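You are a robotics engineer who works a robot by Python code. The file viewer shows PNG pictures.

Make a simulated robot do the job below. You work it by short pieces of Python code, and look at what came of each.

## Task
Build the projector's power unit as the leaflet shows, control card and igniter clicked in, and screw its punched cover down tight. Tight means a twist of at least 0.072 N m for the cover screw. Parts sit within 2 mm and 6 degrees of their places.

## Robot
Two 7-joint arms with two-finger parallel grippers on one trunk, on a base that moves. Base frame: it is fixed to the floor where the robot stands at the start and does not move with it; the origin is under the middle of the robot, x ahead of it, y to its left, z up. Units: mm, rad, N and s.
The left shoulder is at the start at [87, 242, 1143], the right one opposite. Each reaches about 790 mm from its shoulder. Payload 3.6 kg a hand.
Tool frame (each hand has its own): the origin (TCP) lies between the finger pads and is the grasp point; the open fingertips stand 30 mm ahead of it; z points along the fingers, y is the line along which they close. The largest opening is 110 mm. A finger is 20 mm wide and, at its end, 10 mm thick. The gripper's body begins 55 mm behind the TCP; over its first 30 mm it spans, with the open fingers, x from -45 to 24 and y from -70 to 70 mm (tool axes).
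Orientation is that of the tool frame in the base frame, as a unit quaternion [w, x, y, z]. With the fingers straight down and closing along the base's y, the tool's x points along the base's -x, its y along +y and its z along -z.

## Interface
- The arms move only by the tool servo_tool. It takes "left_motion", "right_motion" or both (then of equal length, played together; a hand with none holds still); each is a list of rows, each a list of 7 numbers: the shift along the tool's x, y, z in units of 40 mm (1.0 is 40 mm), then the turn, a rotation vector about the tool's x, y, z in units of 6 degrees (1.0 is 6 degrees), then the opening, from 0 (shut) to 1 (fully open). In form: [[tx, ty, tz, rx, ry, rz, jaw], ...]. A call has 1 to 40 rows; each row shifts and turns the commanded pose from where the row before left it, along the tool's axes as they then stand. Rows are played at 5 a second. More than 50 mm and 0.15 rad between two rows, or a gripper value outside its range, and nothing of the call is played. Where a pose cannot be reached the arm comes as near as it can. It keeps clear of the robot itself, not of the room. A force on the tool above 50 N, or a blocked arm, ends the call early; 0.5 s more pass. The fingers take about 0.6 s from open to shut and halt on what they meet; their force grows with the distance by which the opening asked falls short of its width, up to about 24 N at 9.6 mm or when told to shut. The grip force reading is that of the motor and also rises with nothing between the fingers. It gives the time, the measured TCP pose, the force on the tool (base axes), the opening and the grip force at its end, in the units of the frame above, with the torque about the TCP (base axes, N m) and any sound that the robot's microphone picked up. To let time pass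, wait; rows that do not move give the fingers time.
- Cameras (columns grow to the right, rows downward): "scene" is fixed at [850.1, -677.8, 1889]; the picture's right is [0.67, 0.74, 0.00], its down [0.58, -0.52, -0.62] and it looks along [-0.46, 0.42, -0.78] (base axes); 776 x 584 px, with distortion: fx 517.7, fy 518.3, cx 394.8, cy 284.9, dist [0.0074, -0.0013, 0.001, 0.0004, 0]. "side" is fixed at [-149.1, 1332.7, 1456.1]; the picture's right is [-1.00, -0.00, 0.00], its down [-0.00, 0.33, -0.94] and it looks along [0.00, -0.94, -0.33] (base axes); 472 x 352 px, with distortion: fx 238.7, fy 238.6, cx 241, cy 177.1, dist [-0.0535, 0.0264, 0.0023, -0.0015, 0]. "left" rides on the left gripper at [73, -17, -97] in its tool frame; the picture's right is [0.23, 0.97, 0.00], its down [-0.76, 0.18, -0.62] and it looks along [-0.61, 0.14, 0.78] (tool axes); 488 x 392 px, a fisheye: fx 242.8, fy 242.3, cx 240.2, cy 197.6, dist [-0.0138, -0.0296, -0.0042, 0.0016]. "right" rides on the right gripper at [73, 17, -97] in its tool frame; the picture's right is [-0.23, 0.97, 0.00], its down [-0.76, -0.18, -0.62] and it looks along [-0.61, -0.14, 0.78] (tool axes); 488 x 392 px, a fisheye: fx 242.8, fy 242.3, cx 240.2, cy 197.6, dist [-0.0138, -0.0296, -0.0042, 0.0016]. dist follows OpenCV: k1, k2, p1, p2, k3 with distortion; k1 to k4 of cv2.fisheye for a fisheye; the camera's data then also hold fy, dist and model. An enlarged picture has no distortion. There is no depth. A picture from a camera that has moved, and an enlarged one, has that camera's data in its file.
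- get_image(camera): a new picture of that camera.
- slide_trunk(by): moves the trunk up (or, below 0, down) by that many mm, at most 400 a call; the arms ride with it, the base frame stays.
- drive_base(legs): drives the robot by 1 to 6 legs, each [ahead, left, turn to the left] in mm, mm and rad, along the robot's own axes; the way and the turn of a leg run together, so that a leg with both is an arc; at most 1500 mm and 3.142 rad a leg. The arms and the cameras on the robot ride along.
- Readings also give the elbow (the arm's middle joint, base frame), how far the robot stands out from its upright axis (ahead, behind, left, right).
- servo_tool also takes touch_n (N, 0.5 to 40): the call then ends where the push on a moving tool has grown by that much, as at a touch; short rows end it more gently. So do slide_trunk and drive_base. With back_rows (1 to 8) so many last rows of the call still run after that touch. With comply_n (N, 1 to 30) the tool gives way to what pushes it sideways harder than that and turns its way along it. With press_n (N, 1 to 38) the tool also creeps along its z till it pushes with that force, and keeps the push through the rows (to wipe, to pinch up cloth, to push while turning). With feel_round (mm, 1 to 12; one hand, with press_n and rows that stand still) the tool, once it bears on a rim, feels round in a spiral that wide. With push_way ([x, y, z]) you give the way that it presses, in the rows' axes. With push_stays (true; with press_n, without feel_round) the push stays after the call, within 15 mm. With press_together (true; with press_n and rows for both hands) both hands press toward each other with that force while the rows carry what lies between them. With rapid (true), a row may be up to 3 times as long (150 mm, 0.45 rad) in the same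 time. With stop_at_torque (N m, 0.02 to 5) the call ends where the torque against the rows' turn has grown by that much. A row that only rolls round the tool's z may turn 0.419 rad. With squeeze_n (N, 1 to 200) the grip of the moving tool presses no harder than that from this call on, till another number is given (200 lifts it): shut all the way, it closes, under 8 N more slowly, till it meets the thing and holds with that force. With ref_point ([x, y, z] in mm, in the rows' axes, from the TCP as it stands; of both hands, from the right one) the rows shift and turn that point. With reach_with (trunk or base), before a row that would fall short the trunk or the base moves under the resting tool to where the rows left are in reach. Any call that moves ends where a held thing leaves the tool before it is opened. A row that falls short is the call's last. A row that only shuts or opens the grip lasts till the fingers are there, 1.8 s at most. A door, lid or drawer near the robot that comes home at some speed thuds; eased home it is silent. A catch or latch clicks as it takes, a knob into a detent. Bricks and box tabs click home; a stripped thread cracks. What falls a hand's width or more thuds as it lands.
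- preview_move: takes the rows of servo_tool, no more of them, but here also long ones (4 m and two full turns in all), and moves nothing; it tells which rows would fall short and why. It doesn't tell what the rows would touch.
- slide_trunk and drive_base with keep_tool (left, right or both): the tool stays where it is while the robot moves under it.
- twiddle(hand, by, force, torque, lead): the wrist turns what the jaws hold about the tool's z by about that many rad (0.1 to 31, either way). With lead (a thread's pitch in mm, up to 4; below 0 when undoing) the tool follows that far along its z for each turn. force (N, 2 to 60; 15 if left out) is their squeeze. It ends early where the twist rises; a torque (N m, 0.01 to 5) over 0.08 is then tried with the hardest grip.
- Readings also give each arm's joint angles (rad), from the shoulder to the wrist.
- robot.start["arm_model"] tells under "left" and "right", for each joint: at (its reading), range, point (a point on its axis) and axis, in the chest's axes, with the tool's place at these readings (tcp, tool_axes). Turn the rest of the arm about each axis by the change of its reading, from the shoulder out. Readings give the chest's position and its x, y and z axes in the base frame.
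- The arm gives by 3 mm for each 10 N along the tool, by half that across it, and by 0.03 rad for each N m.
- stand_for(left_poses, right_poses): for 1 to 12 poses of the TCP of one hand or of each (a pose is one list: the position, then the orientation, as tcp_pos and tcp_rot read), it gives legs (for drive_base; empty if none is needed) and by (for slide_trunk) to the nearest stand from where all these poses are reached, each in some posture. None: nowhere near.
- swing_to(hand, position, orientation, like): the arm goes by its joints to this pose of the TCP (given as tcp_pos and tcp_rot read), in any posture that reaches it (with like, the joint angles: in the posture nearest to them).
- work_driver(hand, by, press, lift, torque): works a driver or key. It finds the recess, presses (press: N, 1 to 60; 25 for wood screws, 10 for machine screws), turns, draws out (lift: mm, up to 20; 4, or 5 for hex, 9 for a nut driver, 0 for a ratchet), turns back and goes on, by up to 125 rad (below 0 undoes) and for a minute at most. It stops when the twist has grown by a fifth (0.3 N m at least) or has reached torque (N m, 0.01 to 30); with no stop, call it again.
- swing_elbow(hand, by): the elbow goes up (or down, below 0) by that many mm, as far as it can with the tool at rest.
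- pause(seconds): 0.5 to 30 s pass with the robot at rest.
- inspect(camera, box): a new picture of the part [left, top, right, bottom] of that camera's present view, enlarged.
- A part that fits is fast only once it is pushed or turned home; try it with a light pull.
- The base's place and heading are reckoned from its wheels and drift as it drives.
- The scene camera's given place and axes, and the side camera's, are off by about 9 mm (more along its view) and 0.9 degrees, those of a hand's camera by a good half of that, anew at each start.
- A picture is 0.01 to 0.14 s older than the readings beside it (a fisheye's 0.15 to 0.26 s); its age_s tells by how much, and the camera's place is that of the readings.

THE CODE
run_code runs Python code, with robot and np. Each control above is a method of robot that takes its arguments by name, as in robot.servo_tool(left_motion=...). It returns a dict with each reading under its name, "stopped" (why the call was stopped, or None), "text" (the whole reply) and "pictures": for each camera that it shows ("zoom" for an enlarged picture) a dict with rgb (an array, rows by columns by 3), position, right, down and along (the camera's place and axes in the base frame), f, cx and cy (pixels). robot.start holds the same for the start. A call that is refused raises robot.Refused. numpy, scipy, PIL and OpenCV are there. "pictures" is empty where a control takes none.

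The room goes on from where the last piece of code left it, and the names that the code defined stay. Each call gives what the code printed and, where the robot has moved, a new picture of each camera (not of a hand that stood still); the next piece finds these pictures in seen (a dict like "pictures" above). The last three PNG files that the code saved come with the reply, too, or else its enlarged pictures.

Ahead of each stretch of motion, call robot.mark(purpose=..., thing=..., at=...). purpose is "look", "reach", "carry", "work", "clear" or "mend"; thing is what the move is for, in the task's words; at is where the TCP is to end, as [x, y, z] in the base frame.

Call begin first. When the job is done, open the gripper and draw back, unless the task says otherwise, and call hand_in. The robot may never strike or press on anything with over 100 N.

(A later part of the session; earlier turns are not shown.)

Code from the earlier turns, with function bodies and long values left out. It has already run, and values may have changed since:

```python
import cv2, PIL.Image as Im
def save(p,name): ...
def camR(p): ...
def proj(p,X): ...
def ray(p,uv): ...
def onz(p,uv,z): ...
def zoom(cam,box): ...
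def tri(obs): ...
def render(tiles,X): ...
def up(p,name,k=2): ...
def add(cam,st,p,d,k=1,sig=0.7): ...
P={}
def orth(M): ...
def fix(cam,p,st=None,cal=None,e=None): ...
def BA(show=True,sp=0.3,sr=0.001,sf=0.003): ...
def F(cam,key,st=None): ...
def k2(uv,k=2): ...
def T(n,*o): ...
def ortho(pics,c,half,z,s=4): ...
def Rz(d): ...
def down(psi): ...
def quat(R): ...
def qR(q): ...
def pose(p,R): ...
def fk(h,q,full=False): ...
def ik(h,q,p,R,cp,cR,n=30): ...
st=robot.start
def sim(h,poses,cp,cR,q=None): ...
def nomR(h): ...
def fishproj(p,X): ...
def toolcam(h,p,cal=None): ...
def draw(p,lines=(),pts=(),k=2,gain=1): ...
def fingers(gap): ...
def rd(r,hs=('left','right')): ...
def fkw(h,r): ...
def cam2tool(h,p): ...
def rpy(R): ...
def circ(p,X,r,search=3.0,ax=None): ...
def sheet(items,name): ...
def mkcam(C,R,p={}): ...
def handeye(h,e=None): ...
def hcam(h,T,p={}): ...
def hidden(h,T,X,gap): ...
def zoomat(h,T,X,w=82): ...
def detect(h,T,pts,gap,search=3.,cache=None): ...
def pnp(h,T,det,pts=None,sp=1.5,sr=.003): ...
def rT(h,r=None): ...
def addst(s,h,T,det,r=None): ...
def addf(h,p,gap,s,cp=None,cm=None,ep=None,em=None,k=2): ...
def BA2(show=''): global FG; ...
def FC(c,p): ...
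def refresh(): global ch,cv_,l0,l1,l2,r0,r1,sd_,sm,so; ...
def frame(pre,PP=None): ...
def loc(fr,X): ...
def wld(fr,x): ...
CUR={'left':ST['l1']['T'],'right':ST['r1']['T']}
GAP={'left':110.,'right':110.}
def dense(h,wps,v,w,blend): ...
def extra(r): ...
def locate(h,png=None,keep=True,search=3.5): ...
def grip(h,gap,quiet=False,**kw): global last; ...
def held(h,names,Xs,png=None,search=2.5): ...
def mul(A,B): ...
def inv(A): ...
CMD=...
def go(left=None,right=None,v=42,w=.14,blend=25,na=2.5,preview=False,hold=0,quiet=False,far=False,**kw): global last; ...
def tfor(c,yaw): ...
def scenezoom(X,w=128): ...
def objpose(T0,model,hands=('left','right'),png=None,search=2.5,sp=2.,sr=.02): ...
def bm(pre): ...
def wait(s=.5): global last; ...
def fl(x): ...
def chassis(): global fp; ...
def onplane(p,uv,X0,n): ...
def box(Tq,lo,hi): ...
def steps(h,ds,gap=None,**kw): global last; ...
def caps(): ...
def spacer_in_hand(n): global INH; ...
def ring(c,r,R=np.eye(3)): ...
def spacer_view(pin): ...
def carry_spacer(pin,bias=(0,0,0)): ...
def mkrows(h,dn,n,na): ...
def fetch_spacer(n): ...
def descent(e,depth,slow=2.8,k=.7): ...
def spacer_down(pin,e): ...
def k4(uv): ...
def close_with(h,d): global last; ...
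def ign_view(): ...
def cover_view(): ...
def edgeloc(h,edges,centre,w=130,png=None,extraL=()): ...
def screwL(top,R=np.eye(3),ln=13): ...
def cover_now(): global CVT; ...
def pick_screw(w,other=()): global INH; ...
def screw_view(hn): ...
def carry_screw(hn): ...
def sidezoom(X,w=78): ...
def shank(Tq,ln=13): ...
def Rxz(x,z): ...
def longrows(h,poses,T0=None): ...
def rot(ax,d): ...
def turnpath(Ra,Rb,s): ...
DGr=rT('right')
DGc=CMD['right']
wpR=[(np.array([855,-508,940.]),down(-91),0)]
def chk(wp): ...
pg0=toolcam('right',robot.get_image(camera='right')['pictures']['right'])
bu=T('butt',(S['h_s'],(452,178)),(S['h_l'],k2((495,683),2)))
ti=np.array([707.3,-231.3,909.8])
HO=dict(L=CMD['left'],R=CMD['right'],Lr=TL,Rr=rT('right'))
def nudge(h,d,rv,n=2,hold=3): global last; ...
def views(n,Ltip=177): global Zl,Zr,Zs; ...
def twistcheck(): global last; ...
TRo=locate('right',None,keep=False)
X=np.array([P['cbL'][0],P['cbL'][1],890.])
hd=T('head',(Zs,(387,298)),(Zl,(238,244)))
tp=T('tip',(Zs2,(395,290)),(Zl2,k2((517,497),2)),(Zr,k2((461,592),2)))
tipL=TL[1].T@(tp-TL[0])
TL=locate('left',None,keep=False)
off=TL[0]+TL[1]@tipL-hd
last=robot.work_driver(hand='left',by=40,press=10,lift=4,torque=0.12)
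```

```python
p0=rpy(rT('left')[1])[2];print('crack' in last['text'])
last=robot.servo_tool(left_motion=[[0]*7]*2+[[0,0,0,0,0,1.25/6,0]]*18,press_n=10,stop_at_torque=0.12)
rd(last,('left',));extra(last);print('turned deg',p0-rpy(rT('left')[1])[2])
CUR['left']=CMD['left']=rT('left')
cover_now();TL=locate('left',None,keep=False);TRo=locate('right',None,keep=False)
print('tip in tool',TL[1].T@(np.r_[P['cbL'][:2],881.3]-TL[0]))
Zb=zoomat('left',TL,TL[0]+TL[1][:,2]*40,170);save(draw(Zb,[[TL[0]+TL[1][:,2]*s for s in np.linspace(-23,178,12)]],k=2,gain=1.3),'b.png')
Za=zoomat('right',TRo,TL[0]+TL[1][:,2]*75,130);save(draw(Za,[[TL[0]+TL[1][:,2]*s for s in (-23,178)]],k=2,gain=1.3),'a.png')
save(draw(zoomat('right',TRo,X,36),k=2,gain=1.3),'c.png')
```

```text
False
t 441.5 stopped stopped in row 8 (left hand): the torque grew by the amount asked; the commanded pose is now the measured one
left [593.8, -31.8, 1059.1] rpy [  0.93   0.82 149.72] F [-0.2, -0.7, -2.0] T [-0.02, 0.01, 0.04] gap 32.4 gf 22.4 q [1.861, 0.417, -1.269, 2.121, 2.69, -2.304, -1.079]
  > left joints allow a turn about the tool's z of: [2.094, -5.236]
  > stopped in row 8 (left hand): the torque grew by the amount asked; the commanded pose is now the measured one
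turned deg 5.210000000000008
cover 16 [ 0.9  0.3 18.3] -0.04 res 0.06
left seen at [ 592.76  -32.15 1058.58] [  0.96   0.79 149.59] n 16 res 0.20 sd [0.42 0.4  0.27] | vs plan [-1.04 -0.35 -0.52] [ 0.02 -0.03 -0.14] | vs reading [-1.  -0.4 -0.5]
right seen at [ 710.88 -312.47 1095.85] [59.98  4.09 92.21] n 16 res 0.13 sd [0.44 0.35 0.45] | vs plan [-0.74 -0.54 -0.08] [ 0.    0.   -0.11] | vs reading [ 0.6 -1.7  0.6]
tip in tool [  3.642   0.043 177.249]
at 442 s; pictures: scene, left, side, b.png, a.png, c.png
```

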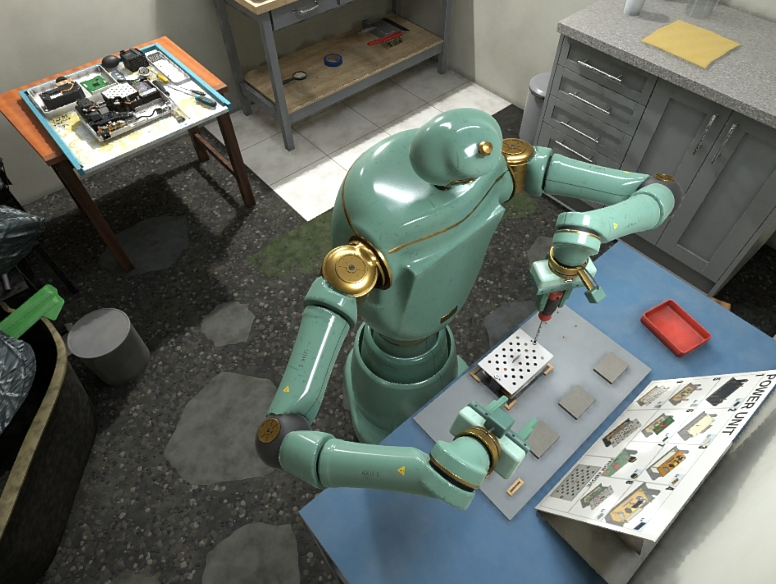

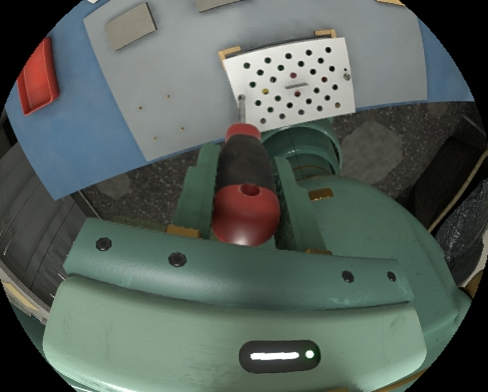

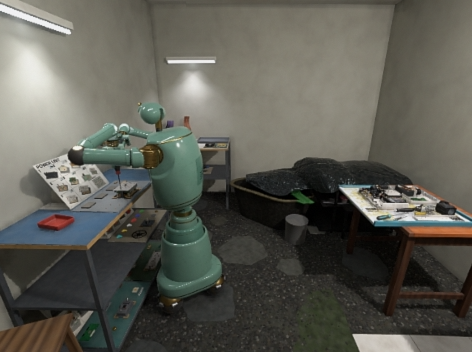

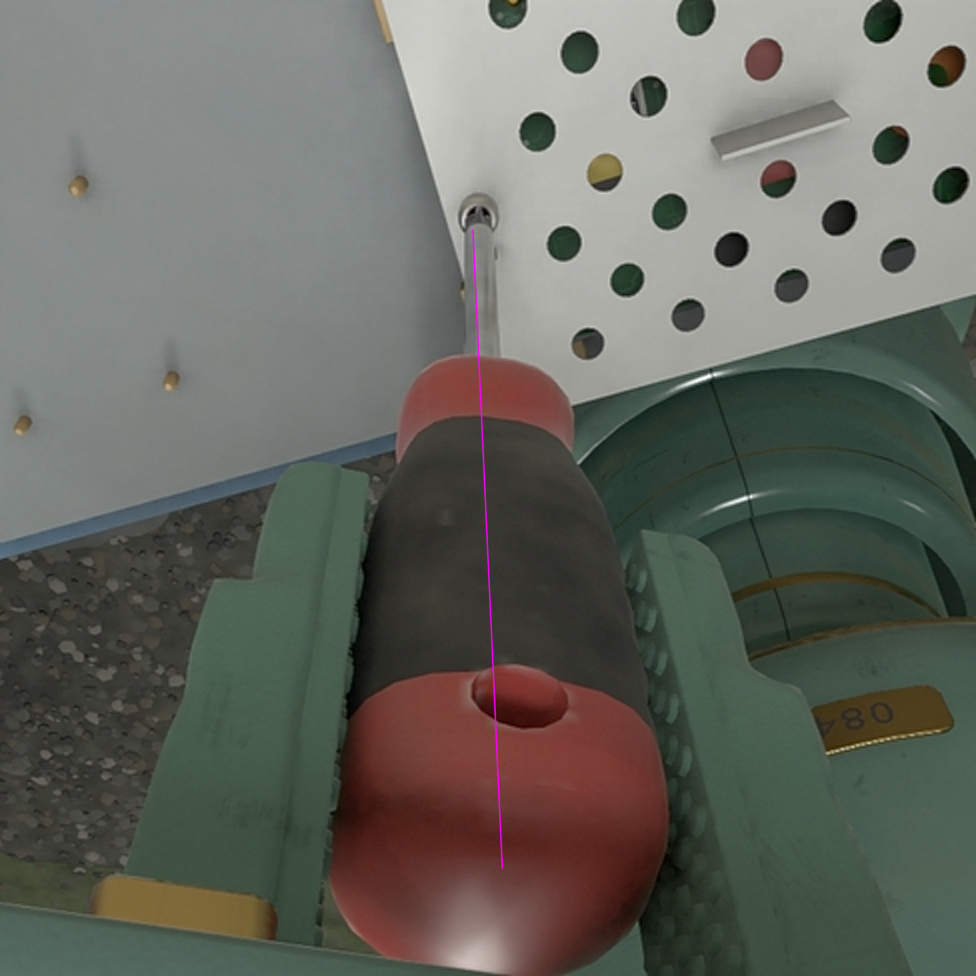

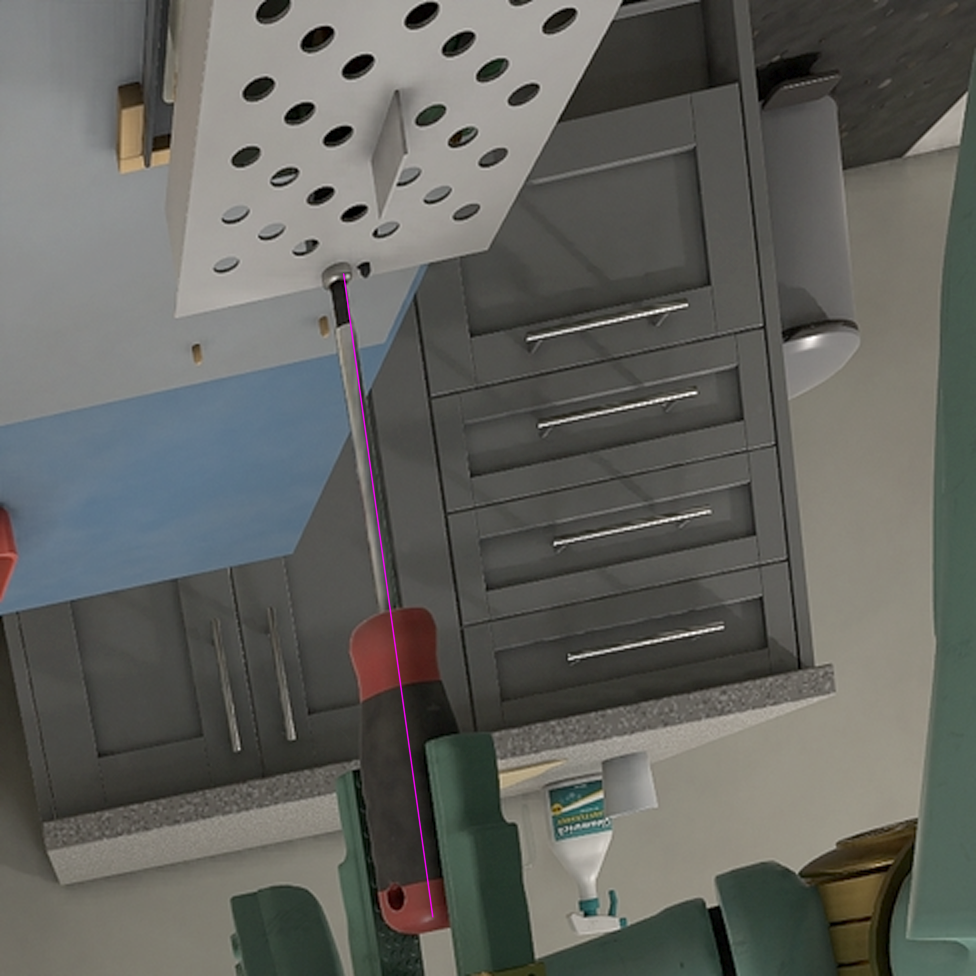

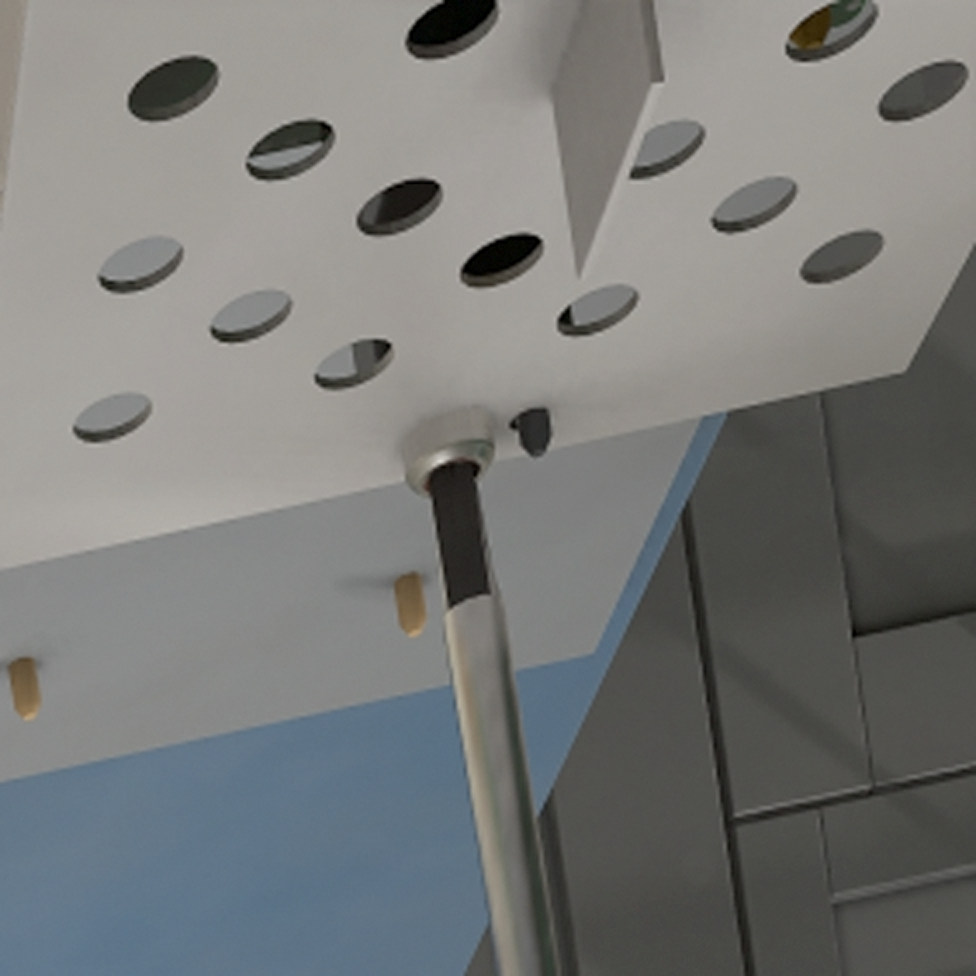

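```python
c0,R0=CMD['left'];RL3=HO['L'][1]@rot(np.array([0,1.,0]),-.8);pL3=HO['L'][0]+RL3[:,2]*1.
wp=[(c0+[0,0,18],R0@Rz(-1.5),0),(c0+[2,-2,44],R0@Rz(-8),0),(pL3,RL3,0)]
go(left=wp,far=True,v=34,blend=20,na=3,hold=3,preview=True)
robot.mark(purpose='carry',thing='screwdriver back to the right hand',at=fl(pL3))
go(left=wp,far=True,v=34,blend=20,na=3,hold=3)
TL=rT('left');TRo=locate('right',None,keep=False)
dax=[TL[0]+TL[1]@np.array([.3,0,-24.5]),TL[0]+TL[1]@np.array([3.6,.3,177.3])]
print('driver',dax,'before',bu,ti)
save(draw(zoomat('right',TRo,(dax[0]+dax[1])/2,220),[np.linspace(*dax,10)],k=2,gain=1.3),'a.png')
save(draw(scenezoom((dax[0]*2+dax[1])/3,96),[dax],k=1),'b.png')
```

```text
20 every row is in reach
t 446.6 stopped None
left [696.3, -151.6, 1067.1] rpy [-27.63  -3.58 -85.29] F [-0.4, 0.3, -0.6] T [0.01, -0.02, -0.03] gap 32.4 gf 22.5 q [1.953, 0.33, -1.499, 1.759, 2.171, -1.396, 0.363]
  > left_mean force: [-0.04, -0.24, -0.73]
  > right_mean force: [0.44, 0.01, -0.03]
  > left joints allow a turn about the tool's z of: [4.014, -3.316]
right seen at [ 711.17 -312.33 1095.89] [59.99  4.12 92.24] n 16 res 0.12 sd [0.44 0.35 0.45] | vs plan [0.28 0.14 0.04] [ 0.01 -0.    0.04] | vs reading [ 0.9 -1.5  0.8]
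driver [array([ 694.745, -139.996, 1088.624]), array([ 707.38 , -230.463,  908.651])] before [ 696.24  -140.519 1089.906] [ 707.3 -231.3  909.8]
at 447 s; pictures: scene, left, side, a.png, b.png
```

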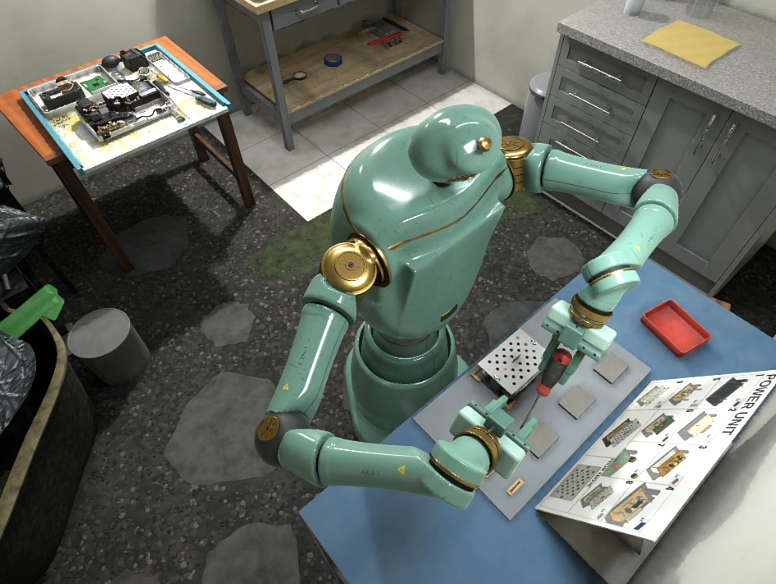

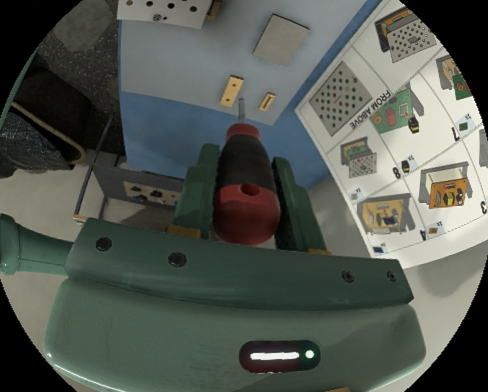

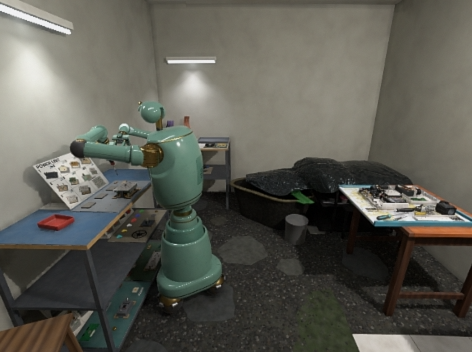

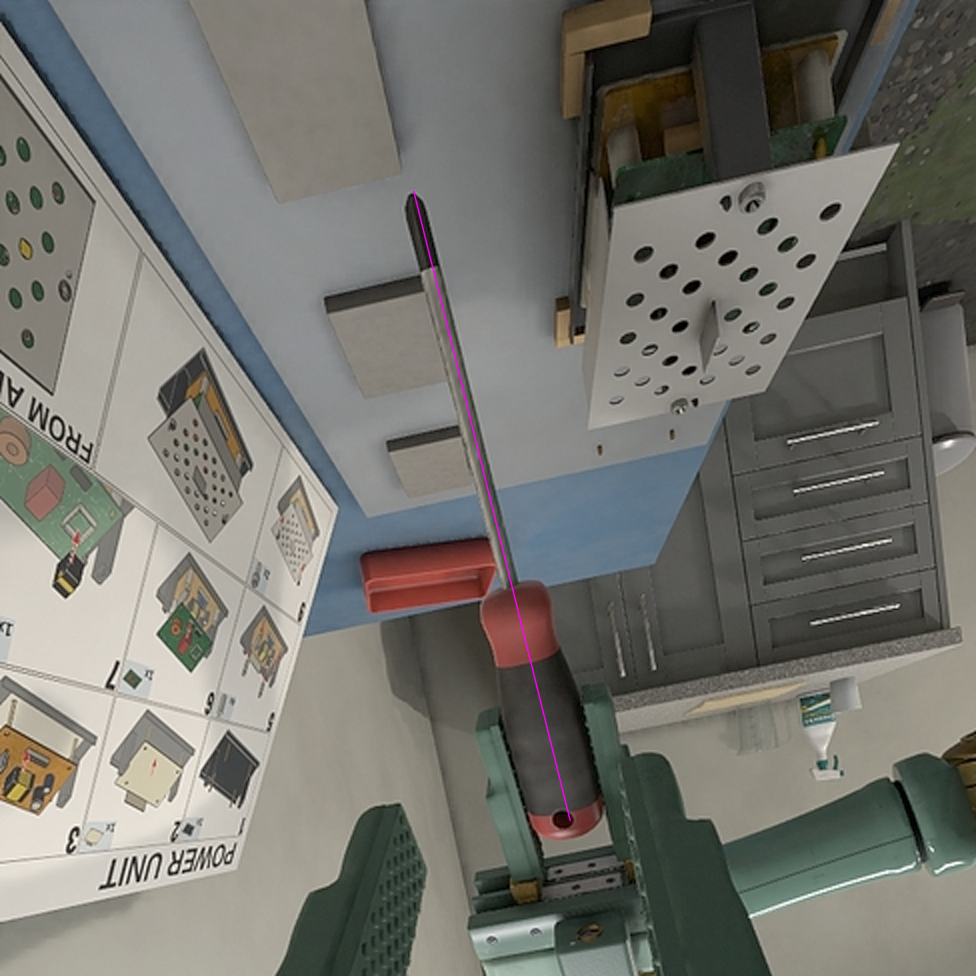

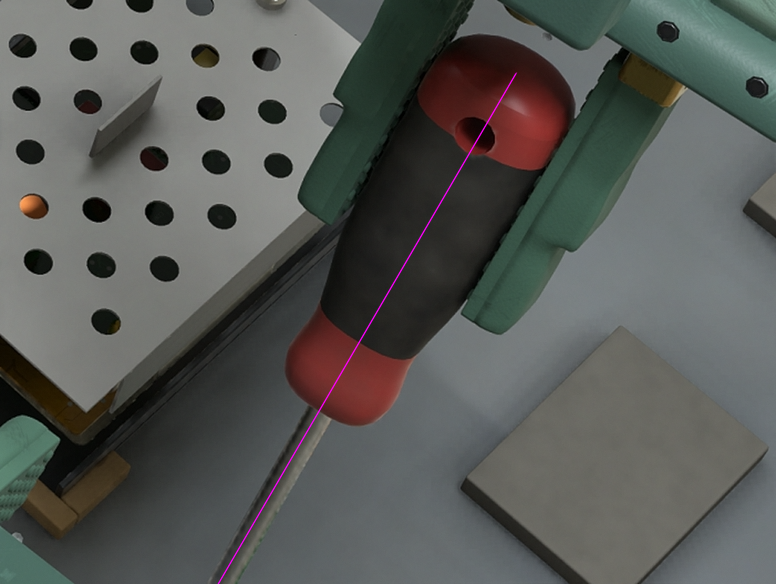

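```python
pR3=HO['R'][0]+np.array([-.3,.3,-1.2])
robot.mark(purpose='reach',thing='screwdriver',at=fl(pR3))
go(right=[(pR3,HO['R'][1],44)],far=True,v=34,na=3,hold=1)
last=robot.servo_tool(right_motion=[[0]*7]*5);GAP['right']=0;rd(last,('left','right'));extra(last)
TR=rT('right');print([(TR[1].T@(x-TR[0])).round(1) for x in dax],TR[0]-HO['Rr'][0])
save(draw(scenezoom((dax[0]*2+dax[1])/3,96),[dax],k=1),'b.png')
```

```text
t 448.8 stopped None
right [702.4, -198.1, 1029.7] rpy [59.88  4.05 92.16] F [-0.5, 0.1, 0.3] T [0.0, 0.01, -0.02] gap 44.7 gf 0.2 q [1.264, 0.883, -0.983, 1.916, -1.428, 1.26, 1.965]
  > right joints allow a turn about the tool's z of: [1.047, -4.887]
t 450.1 stopped None
left [696.5, -151.4, 1067.4] rpy [-27.71  -3.51 -85.27] F [1.4, -0.6, 0.8] T [-0.03, 0.06, -0.03] gap 32.4 gf 21.4 q [1.953, 0.33, -1.499, 1.758, 2.173, -1.396, 0.361]
right [702.6, -197.7, 1029.6] rpy [59.82  4.25 92.51] F [-1.4, 0.1, -0.1] T [-0.04, -0.11, 0.11] gap 26.1 gf 23.6 q [1.265, 0.88, -0.984, 1.915, -1.429, 1.264, 1.96]
  > left_mean force: [0.43, -0.18, -0.15]
  > right_mean force: [-0.81, 0.28, 0.14]
  > right joints allow a turn about the tool's z of: [1.047, -4.887]
[array([-80.2,   2.8,  20.7]), array([121.2,  -1.9,  32. ])] [ 0.6  2.4 -0.1]
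at 450 s; pictures: scene, right, side, b.png
```

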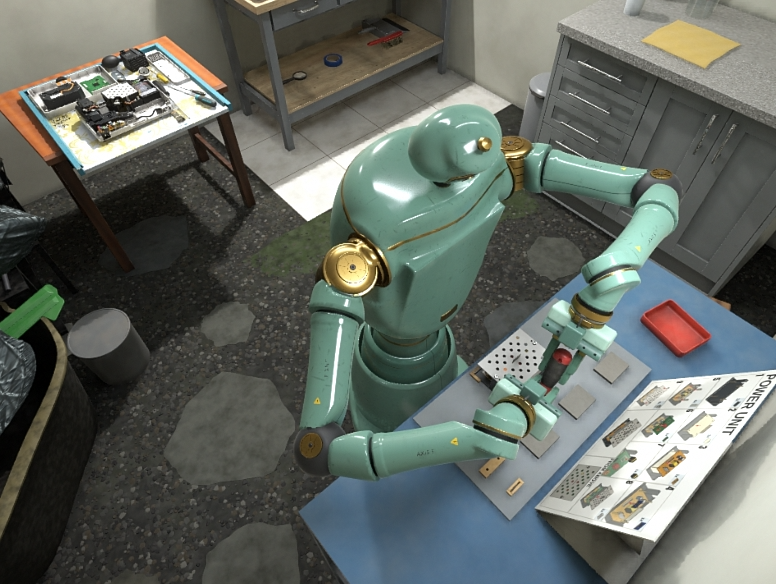

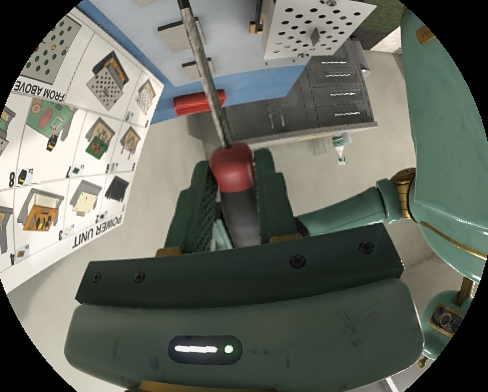

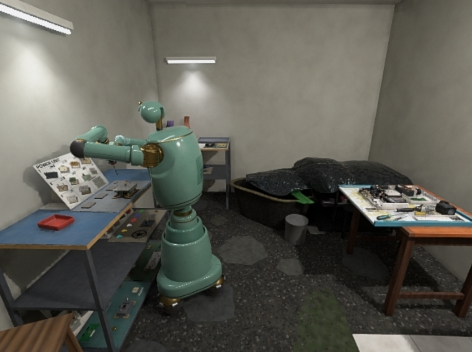

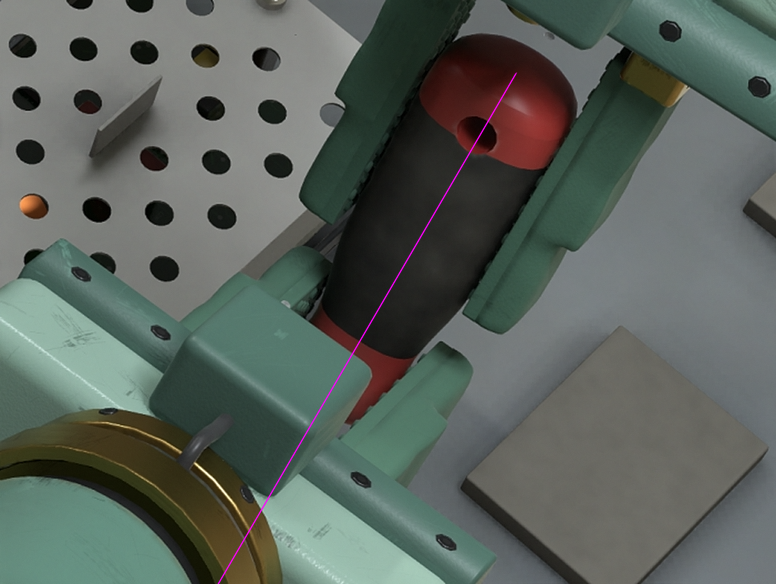

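```python
def rowsfor(h,wp,v=40,w=.14,blend=50,na=3):
    keep=CUR[h];CUR[h]=CMD[h];d=dense(h,wp,v,w,blend);n=int(np.ceil(d[2][-1]+na));o=mkrows(h,d,n,na);CUR[h]=keep;return o
cL,RLc=CMD['left'];parkL=np.array([600,150,1090.])
robot.mark(purpose='clear',thing='screwdriver',at=fl(parkL))
grip('left',56)
oL=rowsfor('left',[(cL-RLc[:,2]*105,RLc,56),(parkL,down(-30),56)],blend=35)
wb=[w_ for w_ in wpR[:-1]][::-1];wb[-1]=(np.array([864,-510,938.]),down(-91.4),0);wb.append((DGc[0]+[0,0,7],DGc[1],0))
oR=rowsfor('right',wb,blend=45)
rR=[[0]*7]*6+oR[0]+[[0]*7];rL=oL[0]+[[0]*6+[56/110]]*(len(rR)-len(oL[0]));print(len(rR),len(oL[0]))
print(robot.preview_move(left_motion=rL,right_motion=rR)['text'])
robot.mark(purpose='carry',thing='screwdriver back to its place',at=fl(DGc[0]))
last=robot.servo_tool(left_motion=rL,right_motion=rR);rd(last,('left','right'));extra(last)
CMD['left']=CUR['left']=oL[1];CMD['right']=CUR['right']=oR[1]
print(DGr[0],DGc[0])
p1=robot.get_image(camera='right')['pictures']['right'];save(cv2.resize(np.hstack([pg0['rgb'][:280,140:340],p1['rgb'][:280,140:340]]),None,fx=2.5,fy=2.5),'a.png')
```

```text
t 450.9 stopped None
left [697.2, -150.2, 1068.3] rpy [-27.71  -3.51 -85.27] F [-0.3, 0.4, 0.2] T [0.02, 0.01, -0.01] gap 56.4 gf 0.0 q [1.951, 0.332, -1.499, 1.756, 2.175, -1.398, 0.36]
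  > left_mean force: [0.35, -0.26, 0.33]
  > right_mean force: [-0.19, -0.11, 0.0]
  > left joints allow a turn about the tool's z of: [4.014, -3.316]
37 16
every row is in reach
t 458.4 stopped None
left [597.5, 151.0, 1089.7] rpy [ -0.14  -0.08 -29.55] F [-0.1, 0.2, -0.2] T [-0.01, 0.03, 0.01] gap 56.4 gf 0.2 q [2.515, 1.059, -1.908, 2.257, 2.697, -1.963, 1.265]
right [868.3, -511.6, 861.4] rpy [ -0.24   0.08 -91.78] F [0.5, -0.5, -0.2] T [-0.03, -0.02, -0.01] gap 26.4 gf 23.5 q [1.618, 0.674, -1.63, 0.771, -2.047, 1.667, -1.943]
  > left joints allow a turn about the tool's z of: [4.538, -2.094]
  > right joints allow a turn about the tool's z of: [5.061, -1.047]
[ 869.6 -511.8  858.1] [ 869.8 -511.   856.5]
at 458 s; pictures: scene, right, left, side, a.png
```

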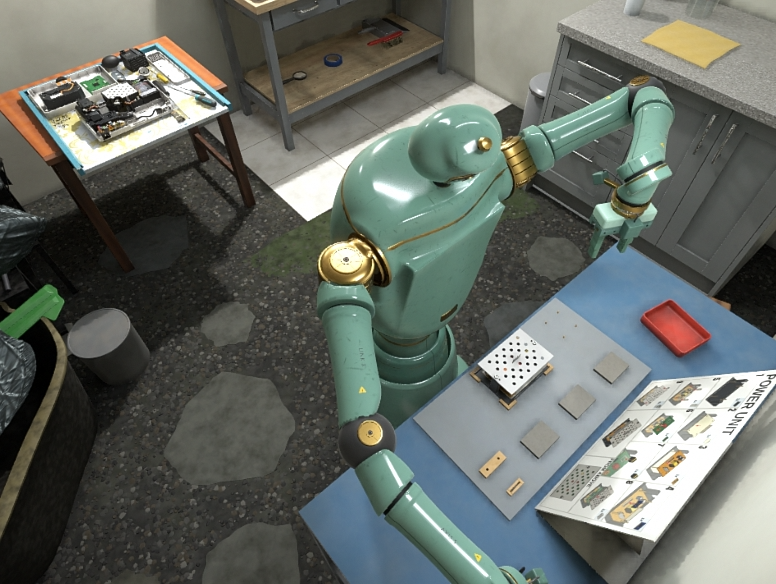

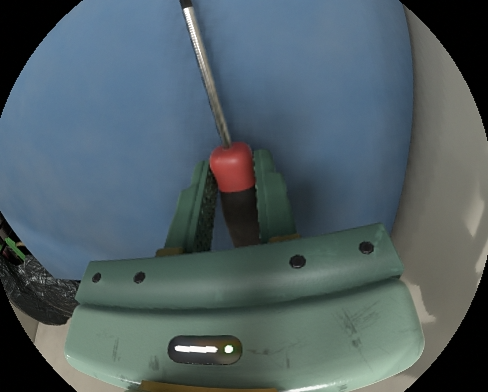

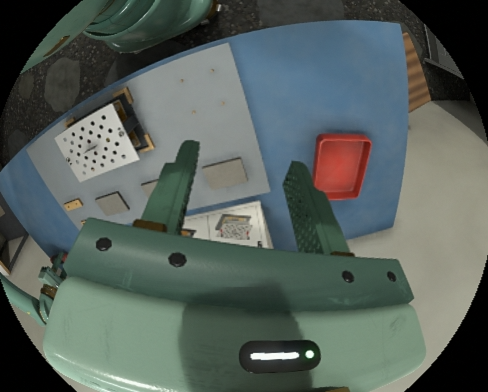

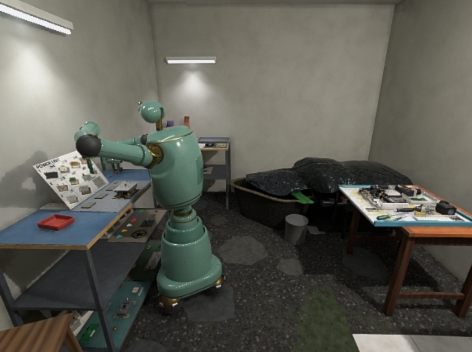

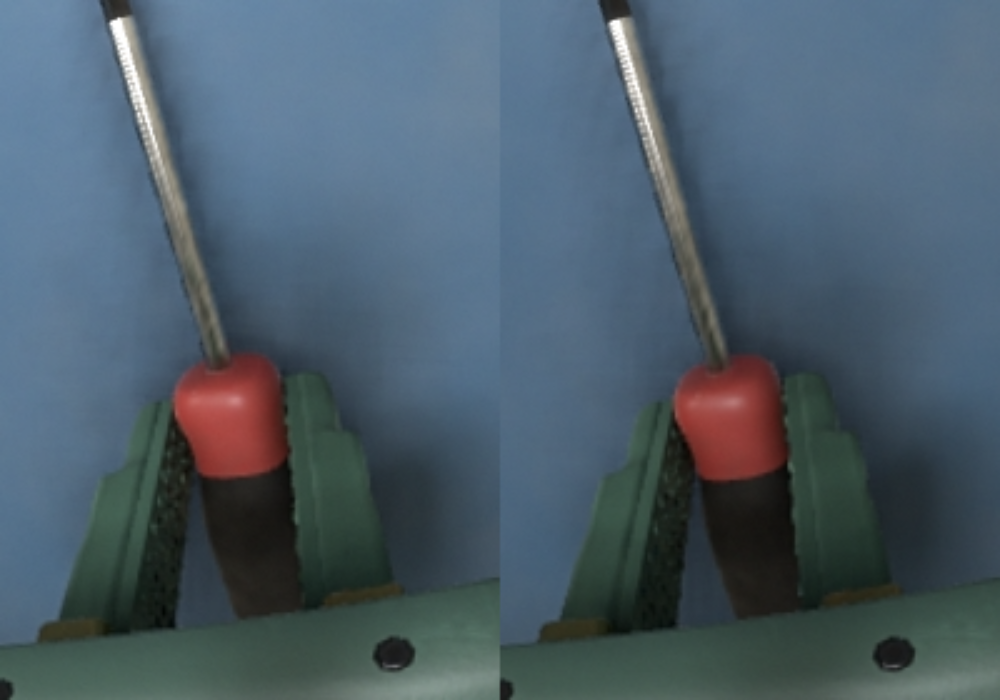

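```python
steps('right',[[.3,0,-1.5]]*2+[[0,0,-1.]]*6,touch_n=2.5)
```

```text
t 460.4 stopped stopped in row 7 (right hand): the force on the tool changed by as much as was asked; the commanded pose now lies on the row's line, as far along as the tool got
right [869.7, -512.5, 856.7] rpy [ -0.24   0.08 -91.78] F [0.1, -0.2, -0.4] T [-0.01, 0.03, 0.01] gap 26.4 gf 23.2 q [1.611, 0.667, -1.628, 0.757, -2.046, 1.658, -1.944]
  > right joints allow a turn about the tool's z of: [5.061, -1.047]
  > stopped in row 7 (right hand): the force on the tool changed by as much as was asked; the commanded pose now lies on the row's line, as far along as the tool got
at 460 s; pictures: scene, right, side
```

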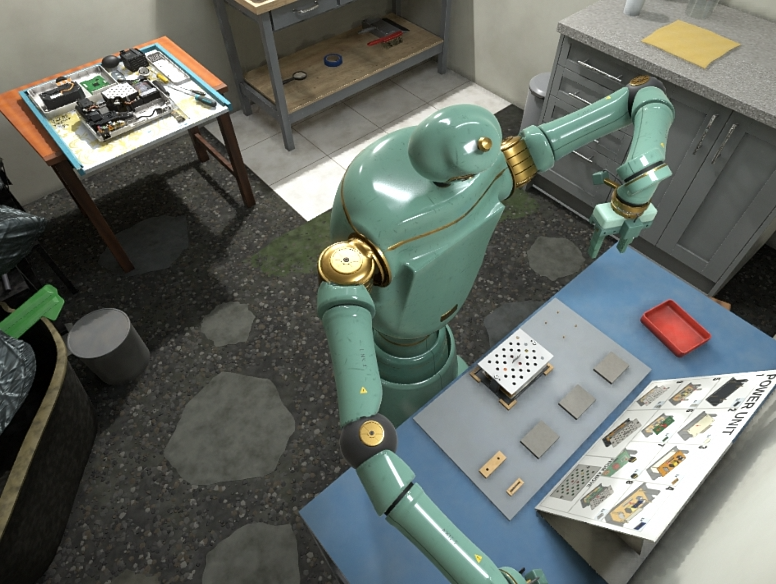

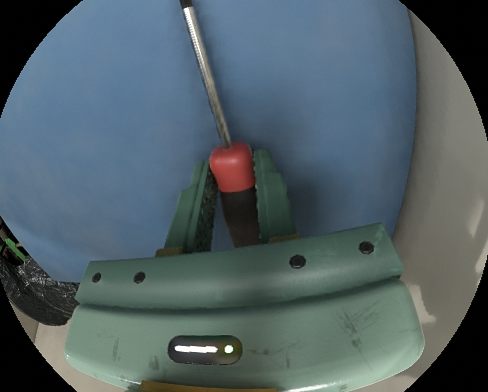

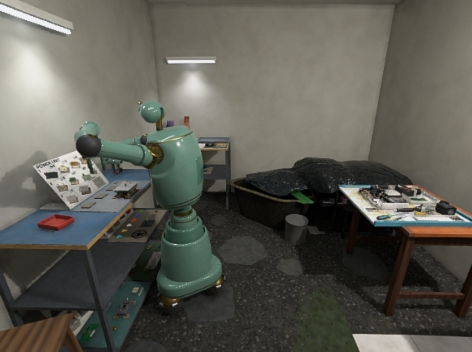

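```python
c0,R0=CMD['right'];endR=np.array([790,-505,990.])
robot.mark(purpose='clear',thing='screwdriver',at=fl(endR))
grip('right',50)
go(right=[(c0+[0,0,65],R0,56),(endR,R0,56)],far=True,v=36,blend=25,na=3,hold=2)
TRf=rT('right');Zd=zoomat('right',TRf,np.array([870,-490,830.]),260)
save(draw(Zd,[[(871.5,-391.5,825),(870.6,-492,830),(867.4,-592,835)]],k=2),'a.png')
cover_now()
zs=scenezoom(np.array([592,-96,865.]),112);save(draw(zs,k=1),'b.png')
TLf=locate('left',None,keep=False);zl=zoomat('left',TLf,np.array([592,-90,865.]),120);save(draw(zl,k=2,gain=1.2),'c.png')
```

```text
t 460.9 stopped None
right [868.3, -511.3, 856.0] rpy [ -0.24   0.25 -91.78] F [0.1, -0.6, -1.3] T [0.01, 0.02, -0.01] gap 50.2 gf 0.1 q [1.609, 0.667, -1.628, 0.759, -2.046, 1.658, -1.941]
  > left_mean force: [-0.09, 0.02, -0.15]
  > right_mean force: [0.11, -0.34, 0.27]
  > right joints allow a turn about the tool's z of: [5.061, -1.047]
t 463.4 stopped None
right [788.5, -506.4, 989.7] rpy [ -0.08   0.08 -91.78] F [0.4, 0.6, 1.0] T [0.02, -0.01, 0.02] gap 56.4 gf 0.0 q [1.927, 1.014, -1.693, 1.414, -2.131, 1.963, -1.782]
  > left_mean force: [-0.12, -0.17, -0.36]
  > right_mean force: [0.07, -0.29, -0.06]
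  > right joints allow a turn about the tool's z of: [5.061, -1.222]
cover 16 [ 0.99  0.18 18.3 ] -0.09 res 0.07
left seen at [ 597.47  150.37 1089.33] [ -0.17  -0.12 -29.44] n 16 res 0.19 sd [0.5  0.3  0.66] | vs plan [-2.53  0.37 -0.67] [-0.17 -0.12  0.56] | vs reading [ 0.1 -0.7 -0.4]
at 463 s; pictures: scene, right, side, a.png, b.png, c.png
```

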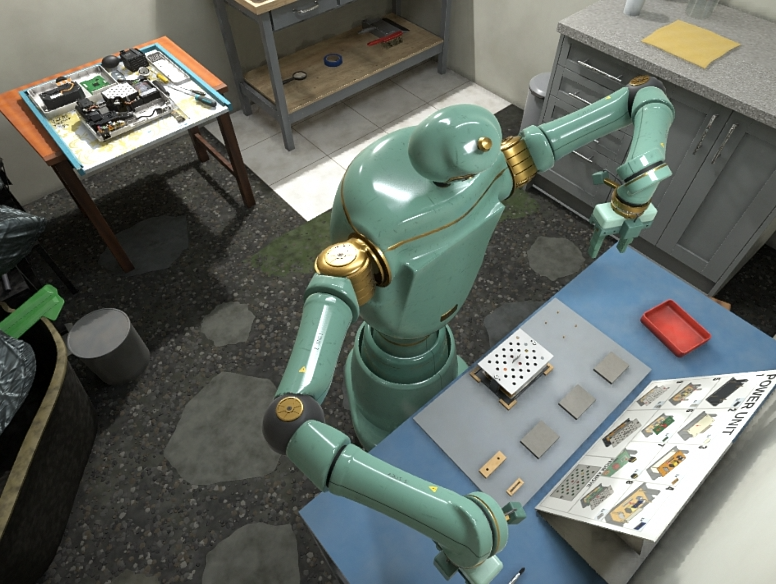

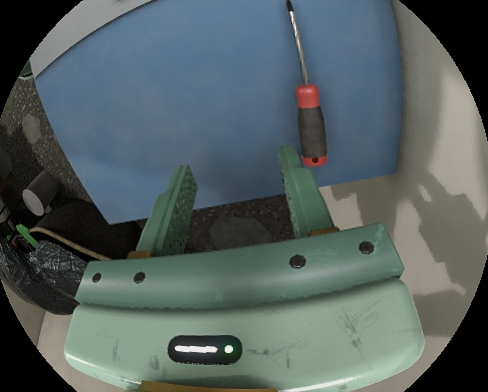

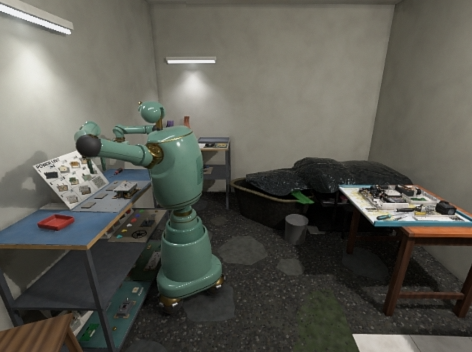

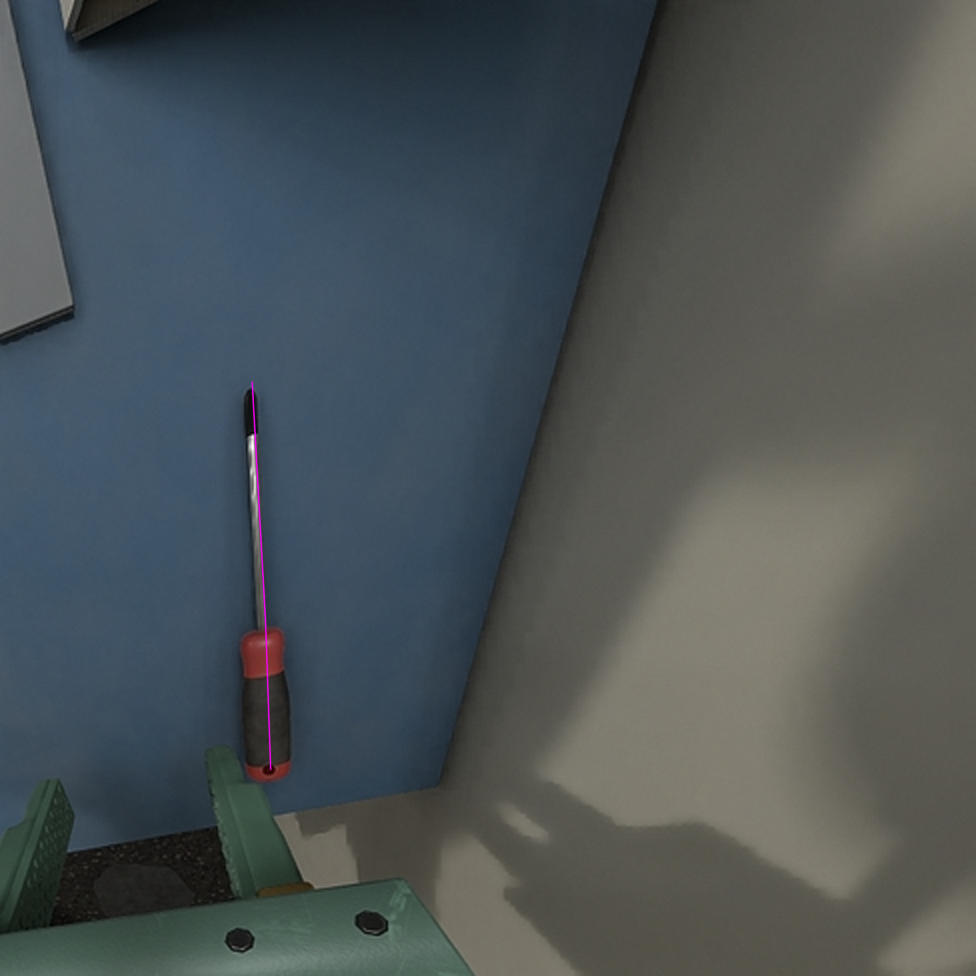

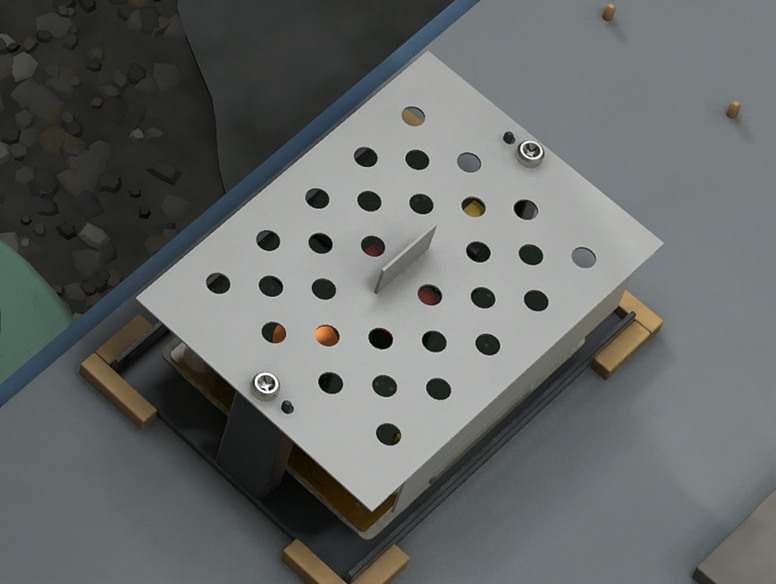

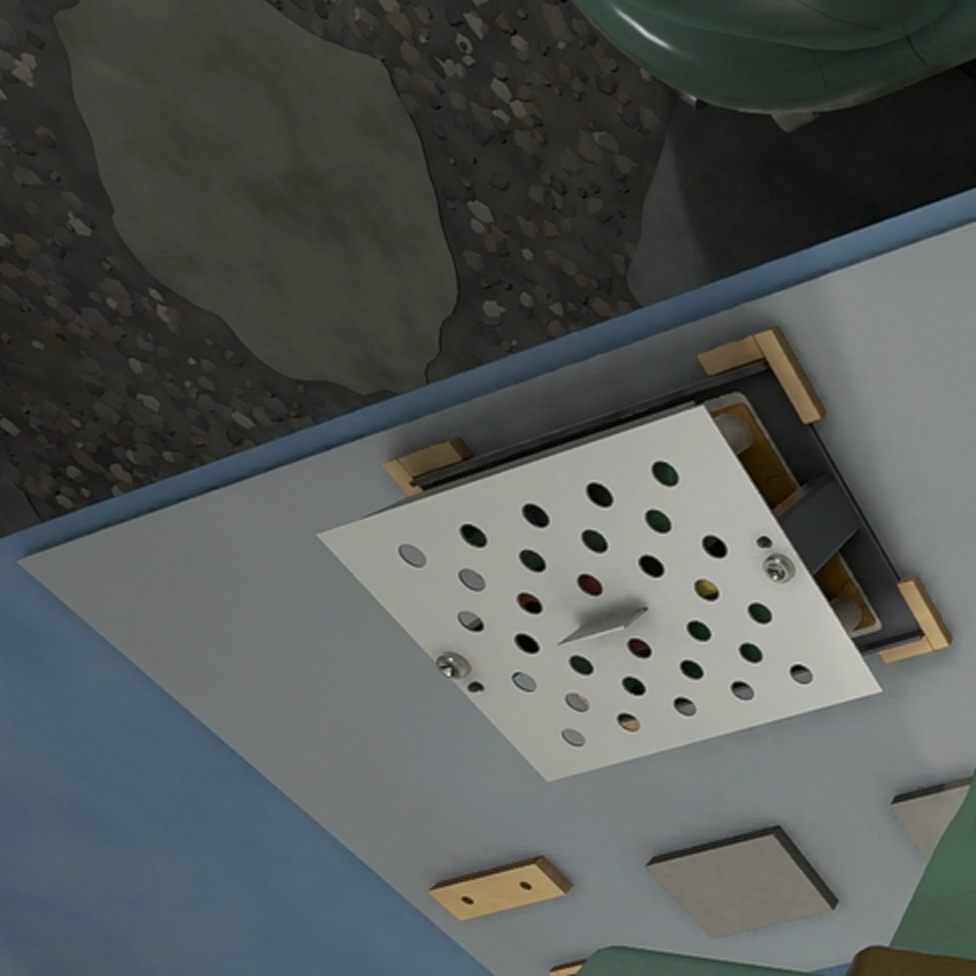

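```python
T('head L',(zs,(530,150)),(zl,k2((777,571),2)));T('head R',(zs,(266,383)),(zl,k2((449,666),2)))
p0_=st['pictures']['scene']['rgb'];p1_=robot.get_image(camera='scene')['pictures']['scene']['rgb']
save(np.hstack([p0_,p1_]),'a.png')
save(np.clip(cv2.absdiff(cv2.GaussianBlur(p0_,(0,0),1),cv2.GaussianBlur(p1_,(0,0),1)).astype(int)*3,0,255).astype(np.uint8),'b.png')
```

```text
head L [593.1 -31.4 884.1] [0.2 0.2]
head R [ 590.5 -161.1  883.7] [0.3 0.3]
at 463 s; pictures: a.png, b.png
```

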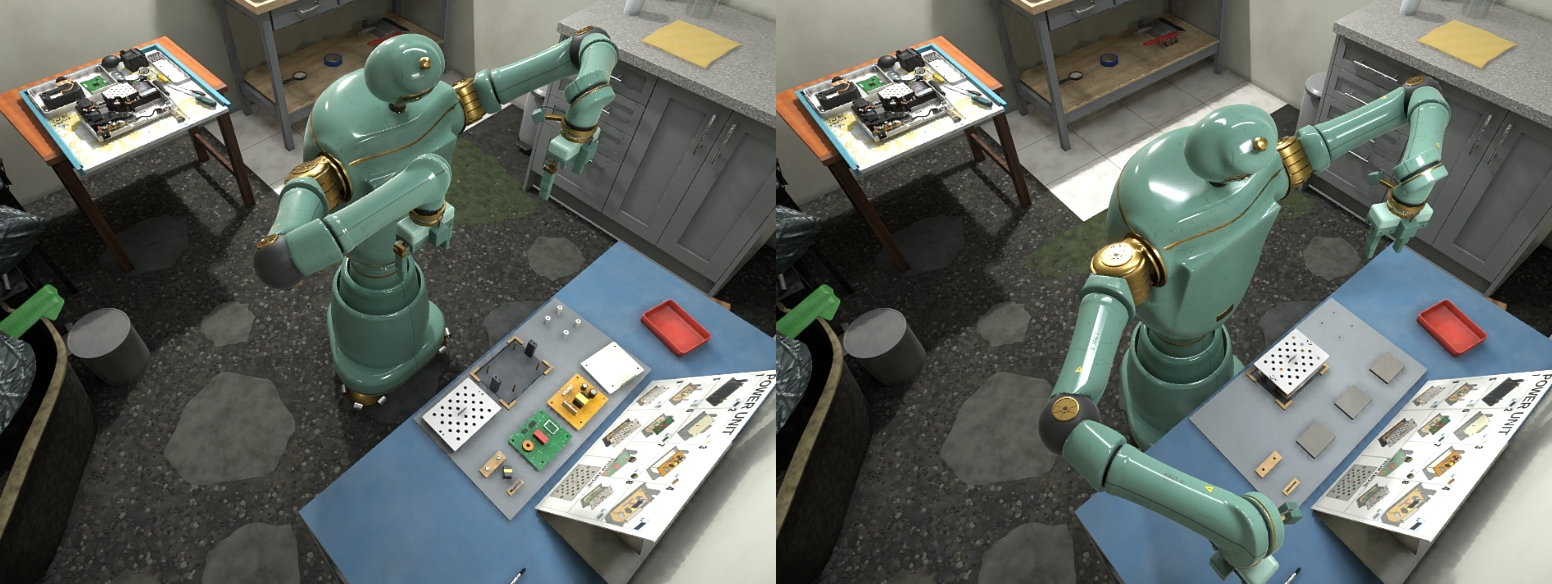

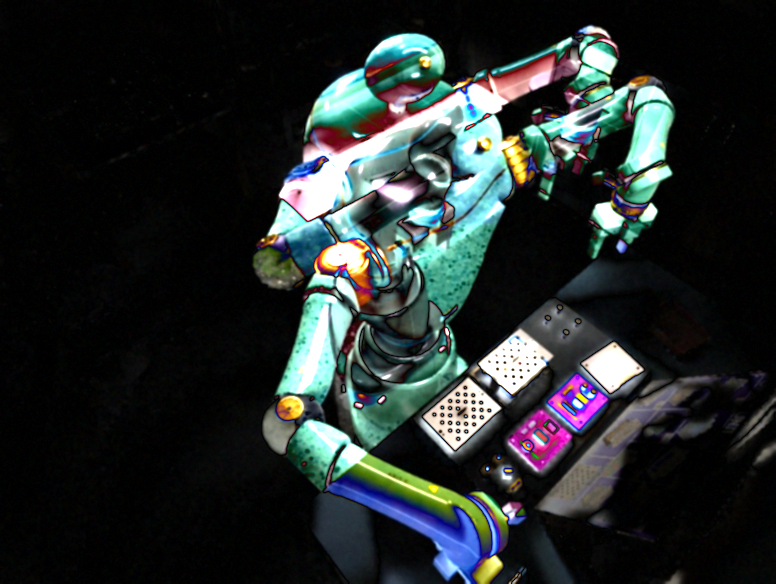

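Request:
hand_in()

```text
Handed in.
```

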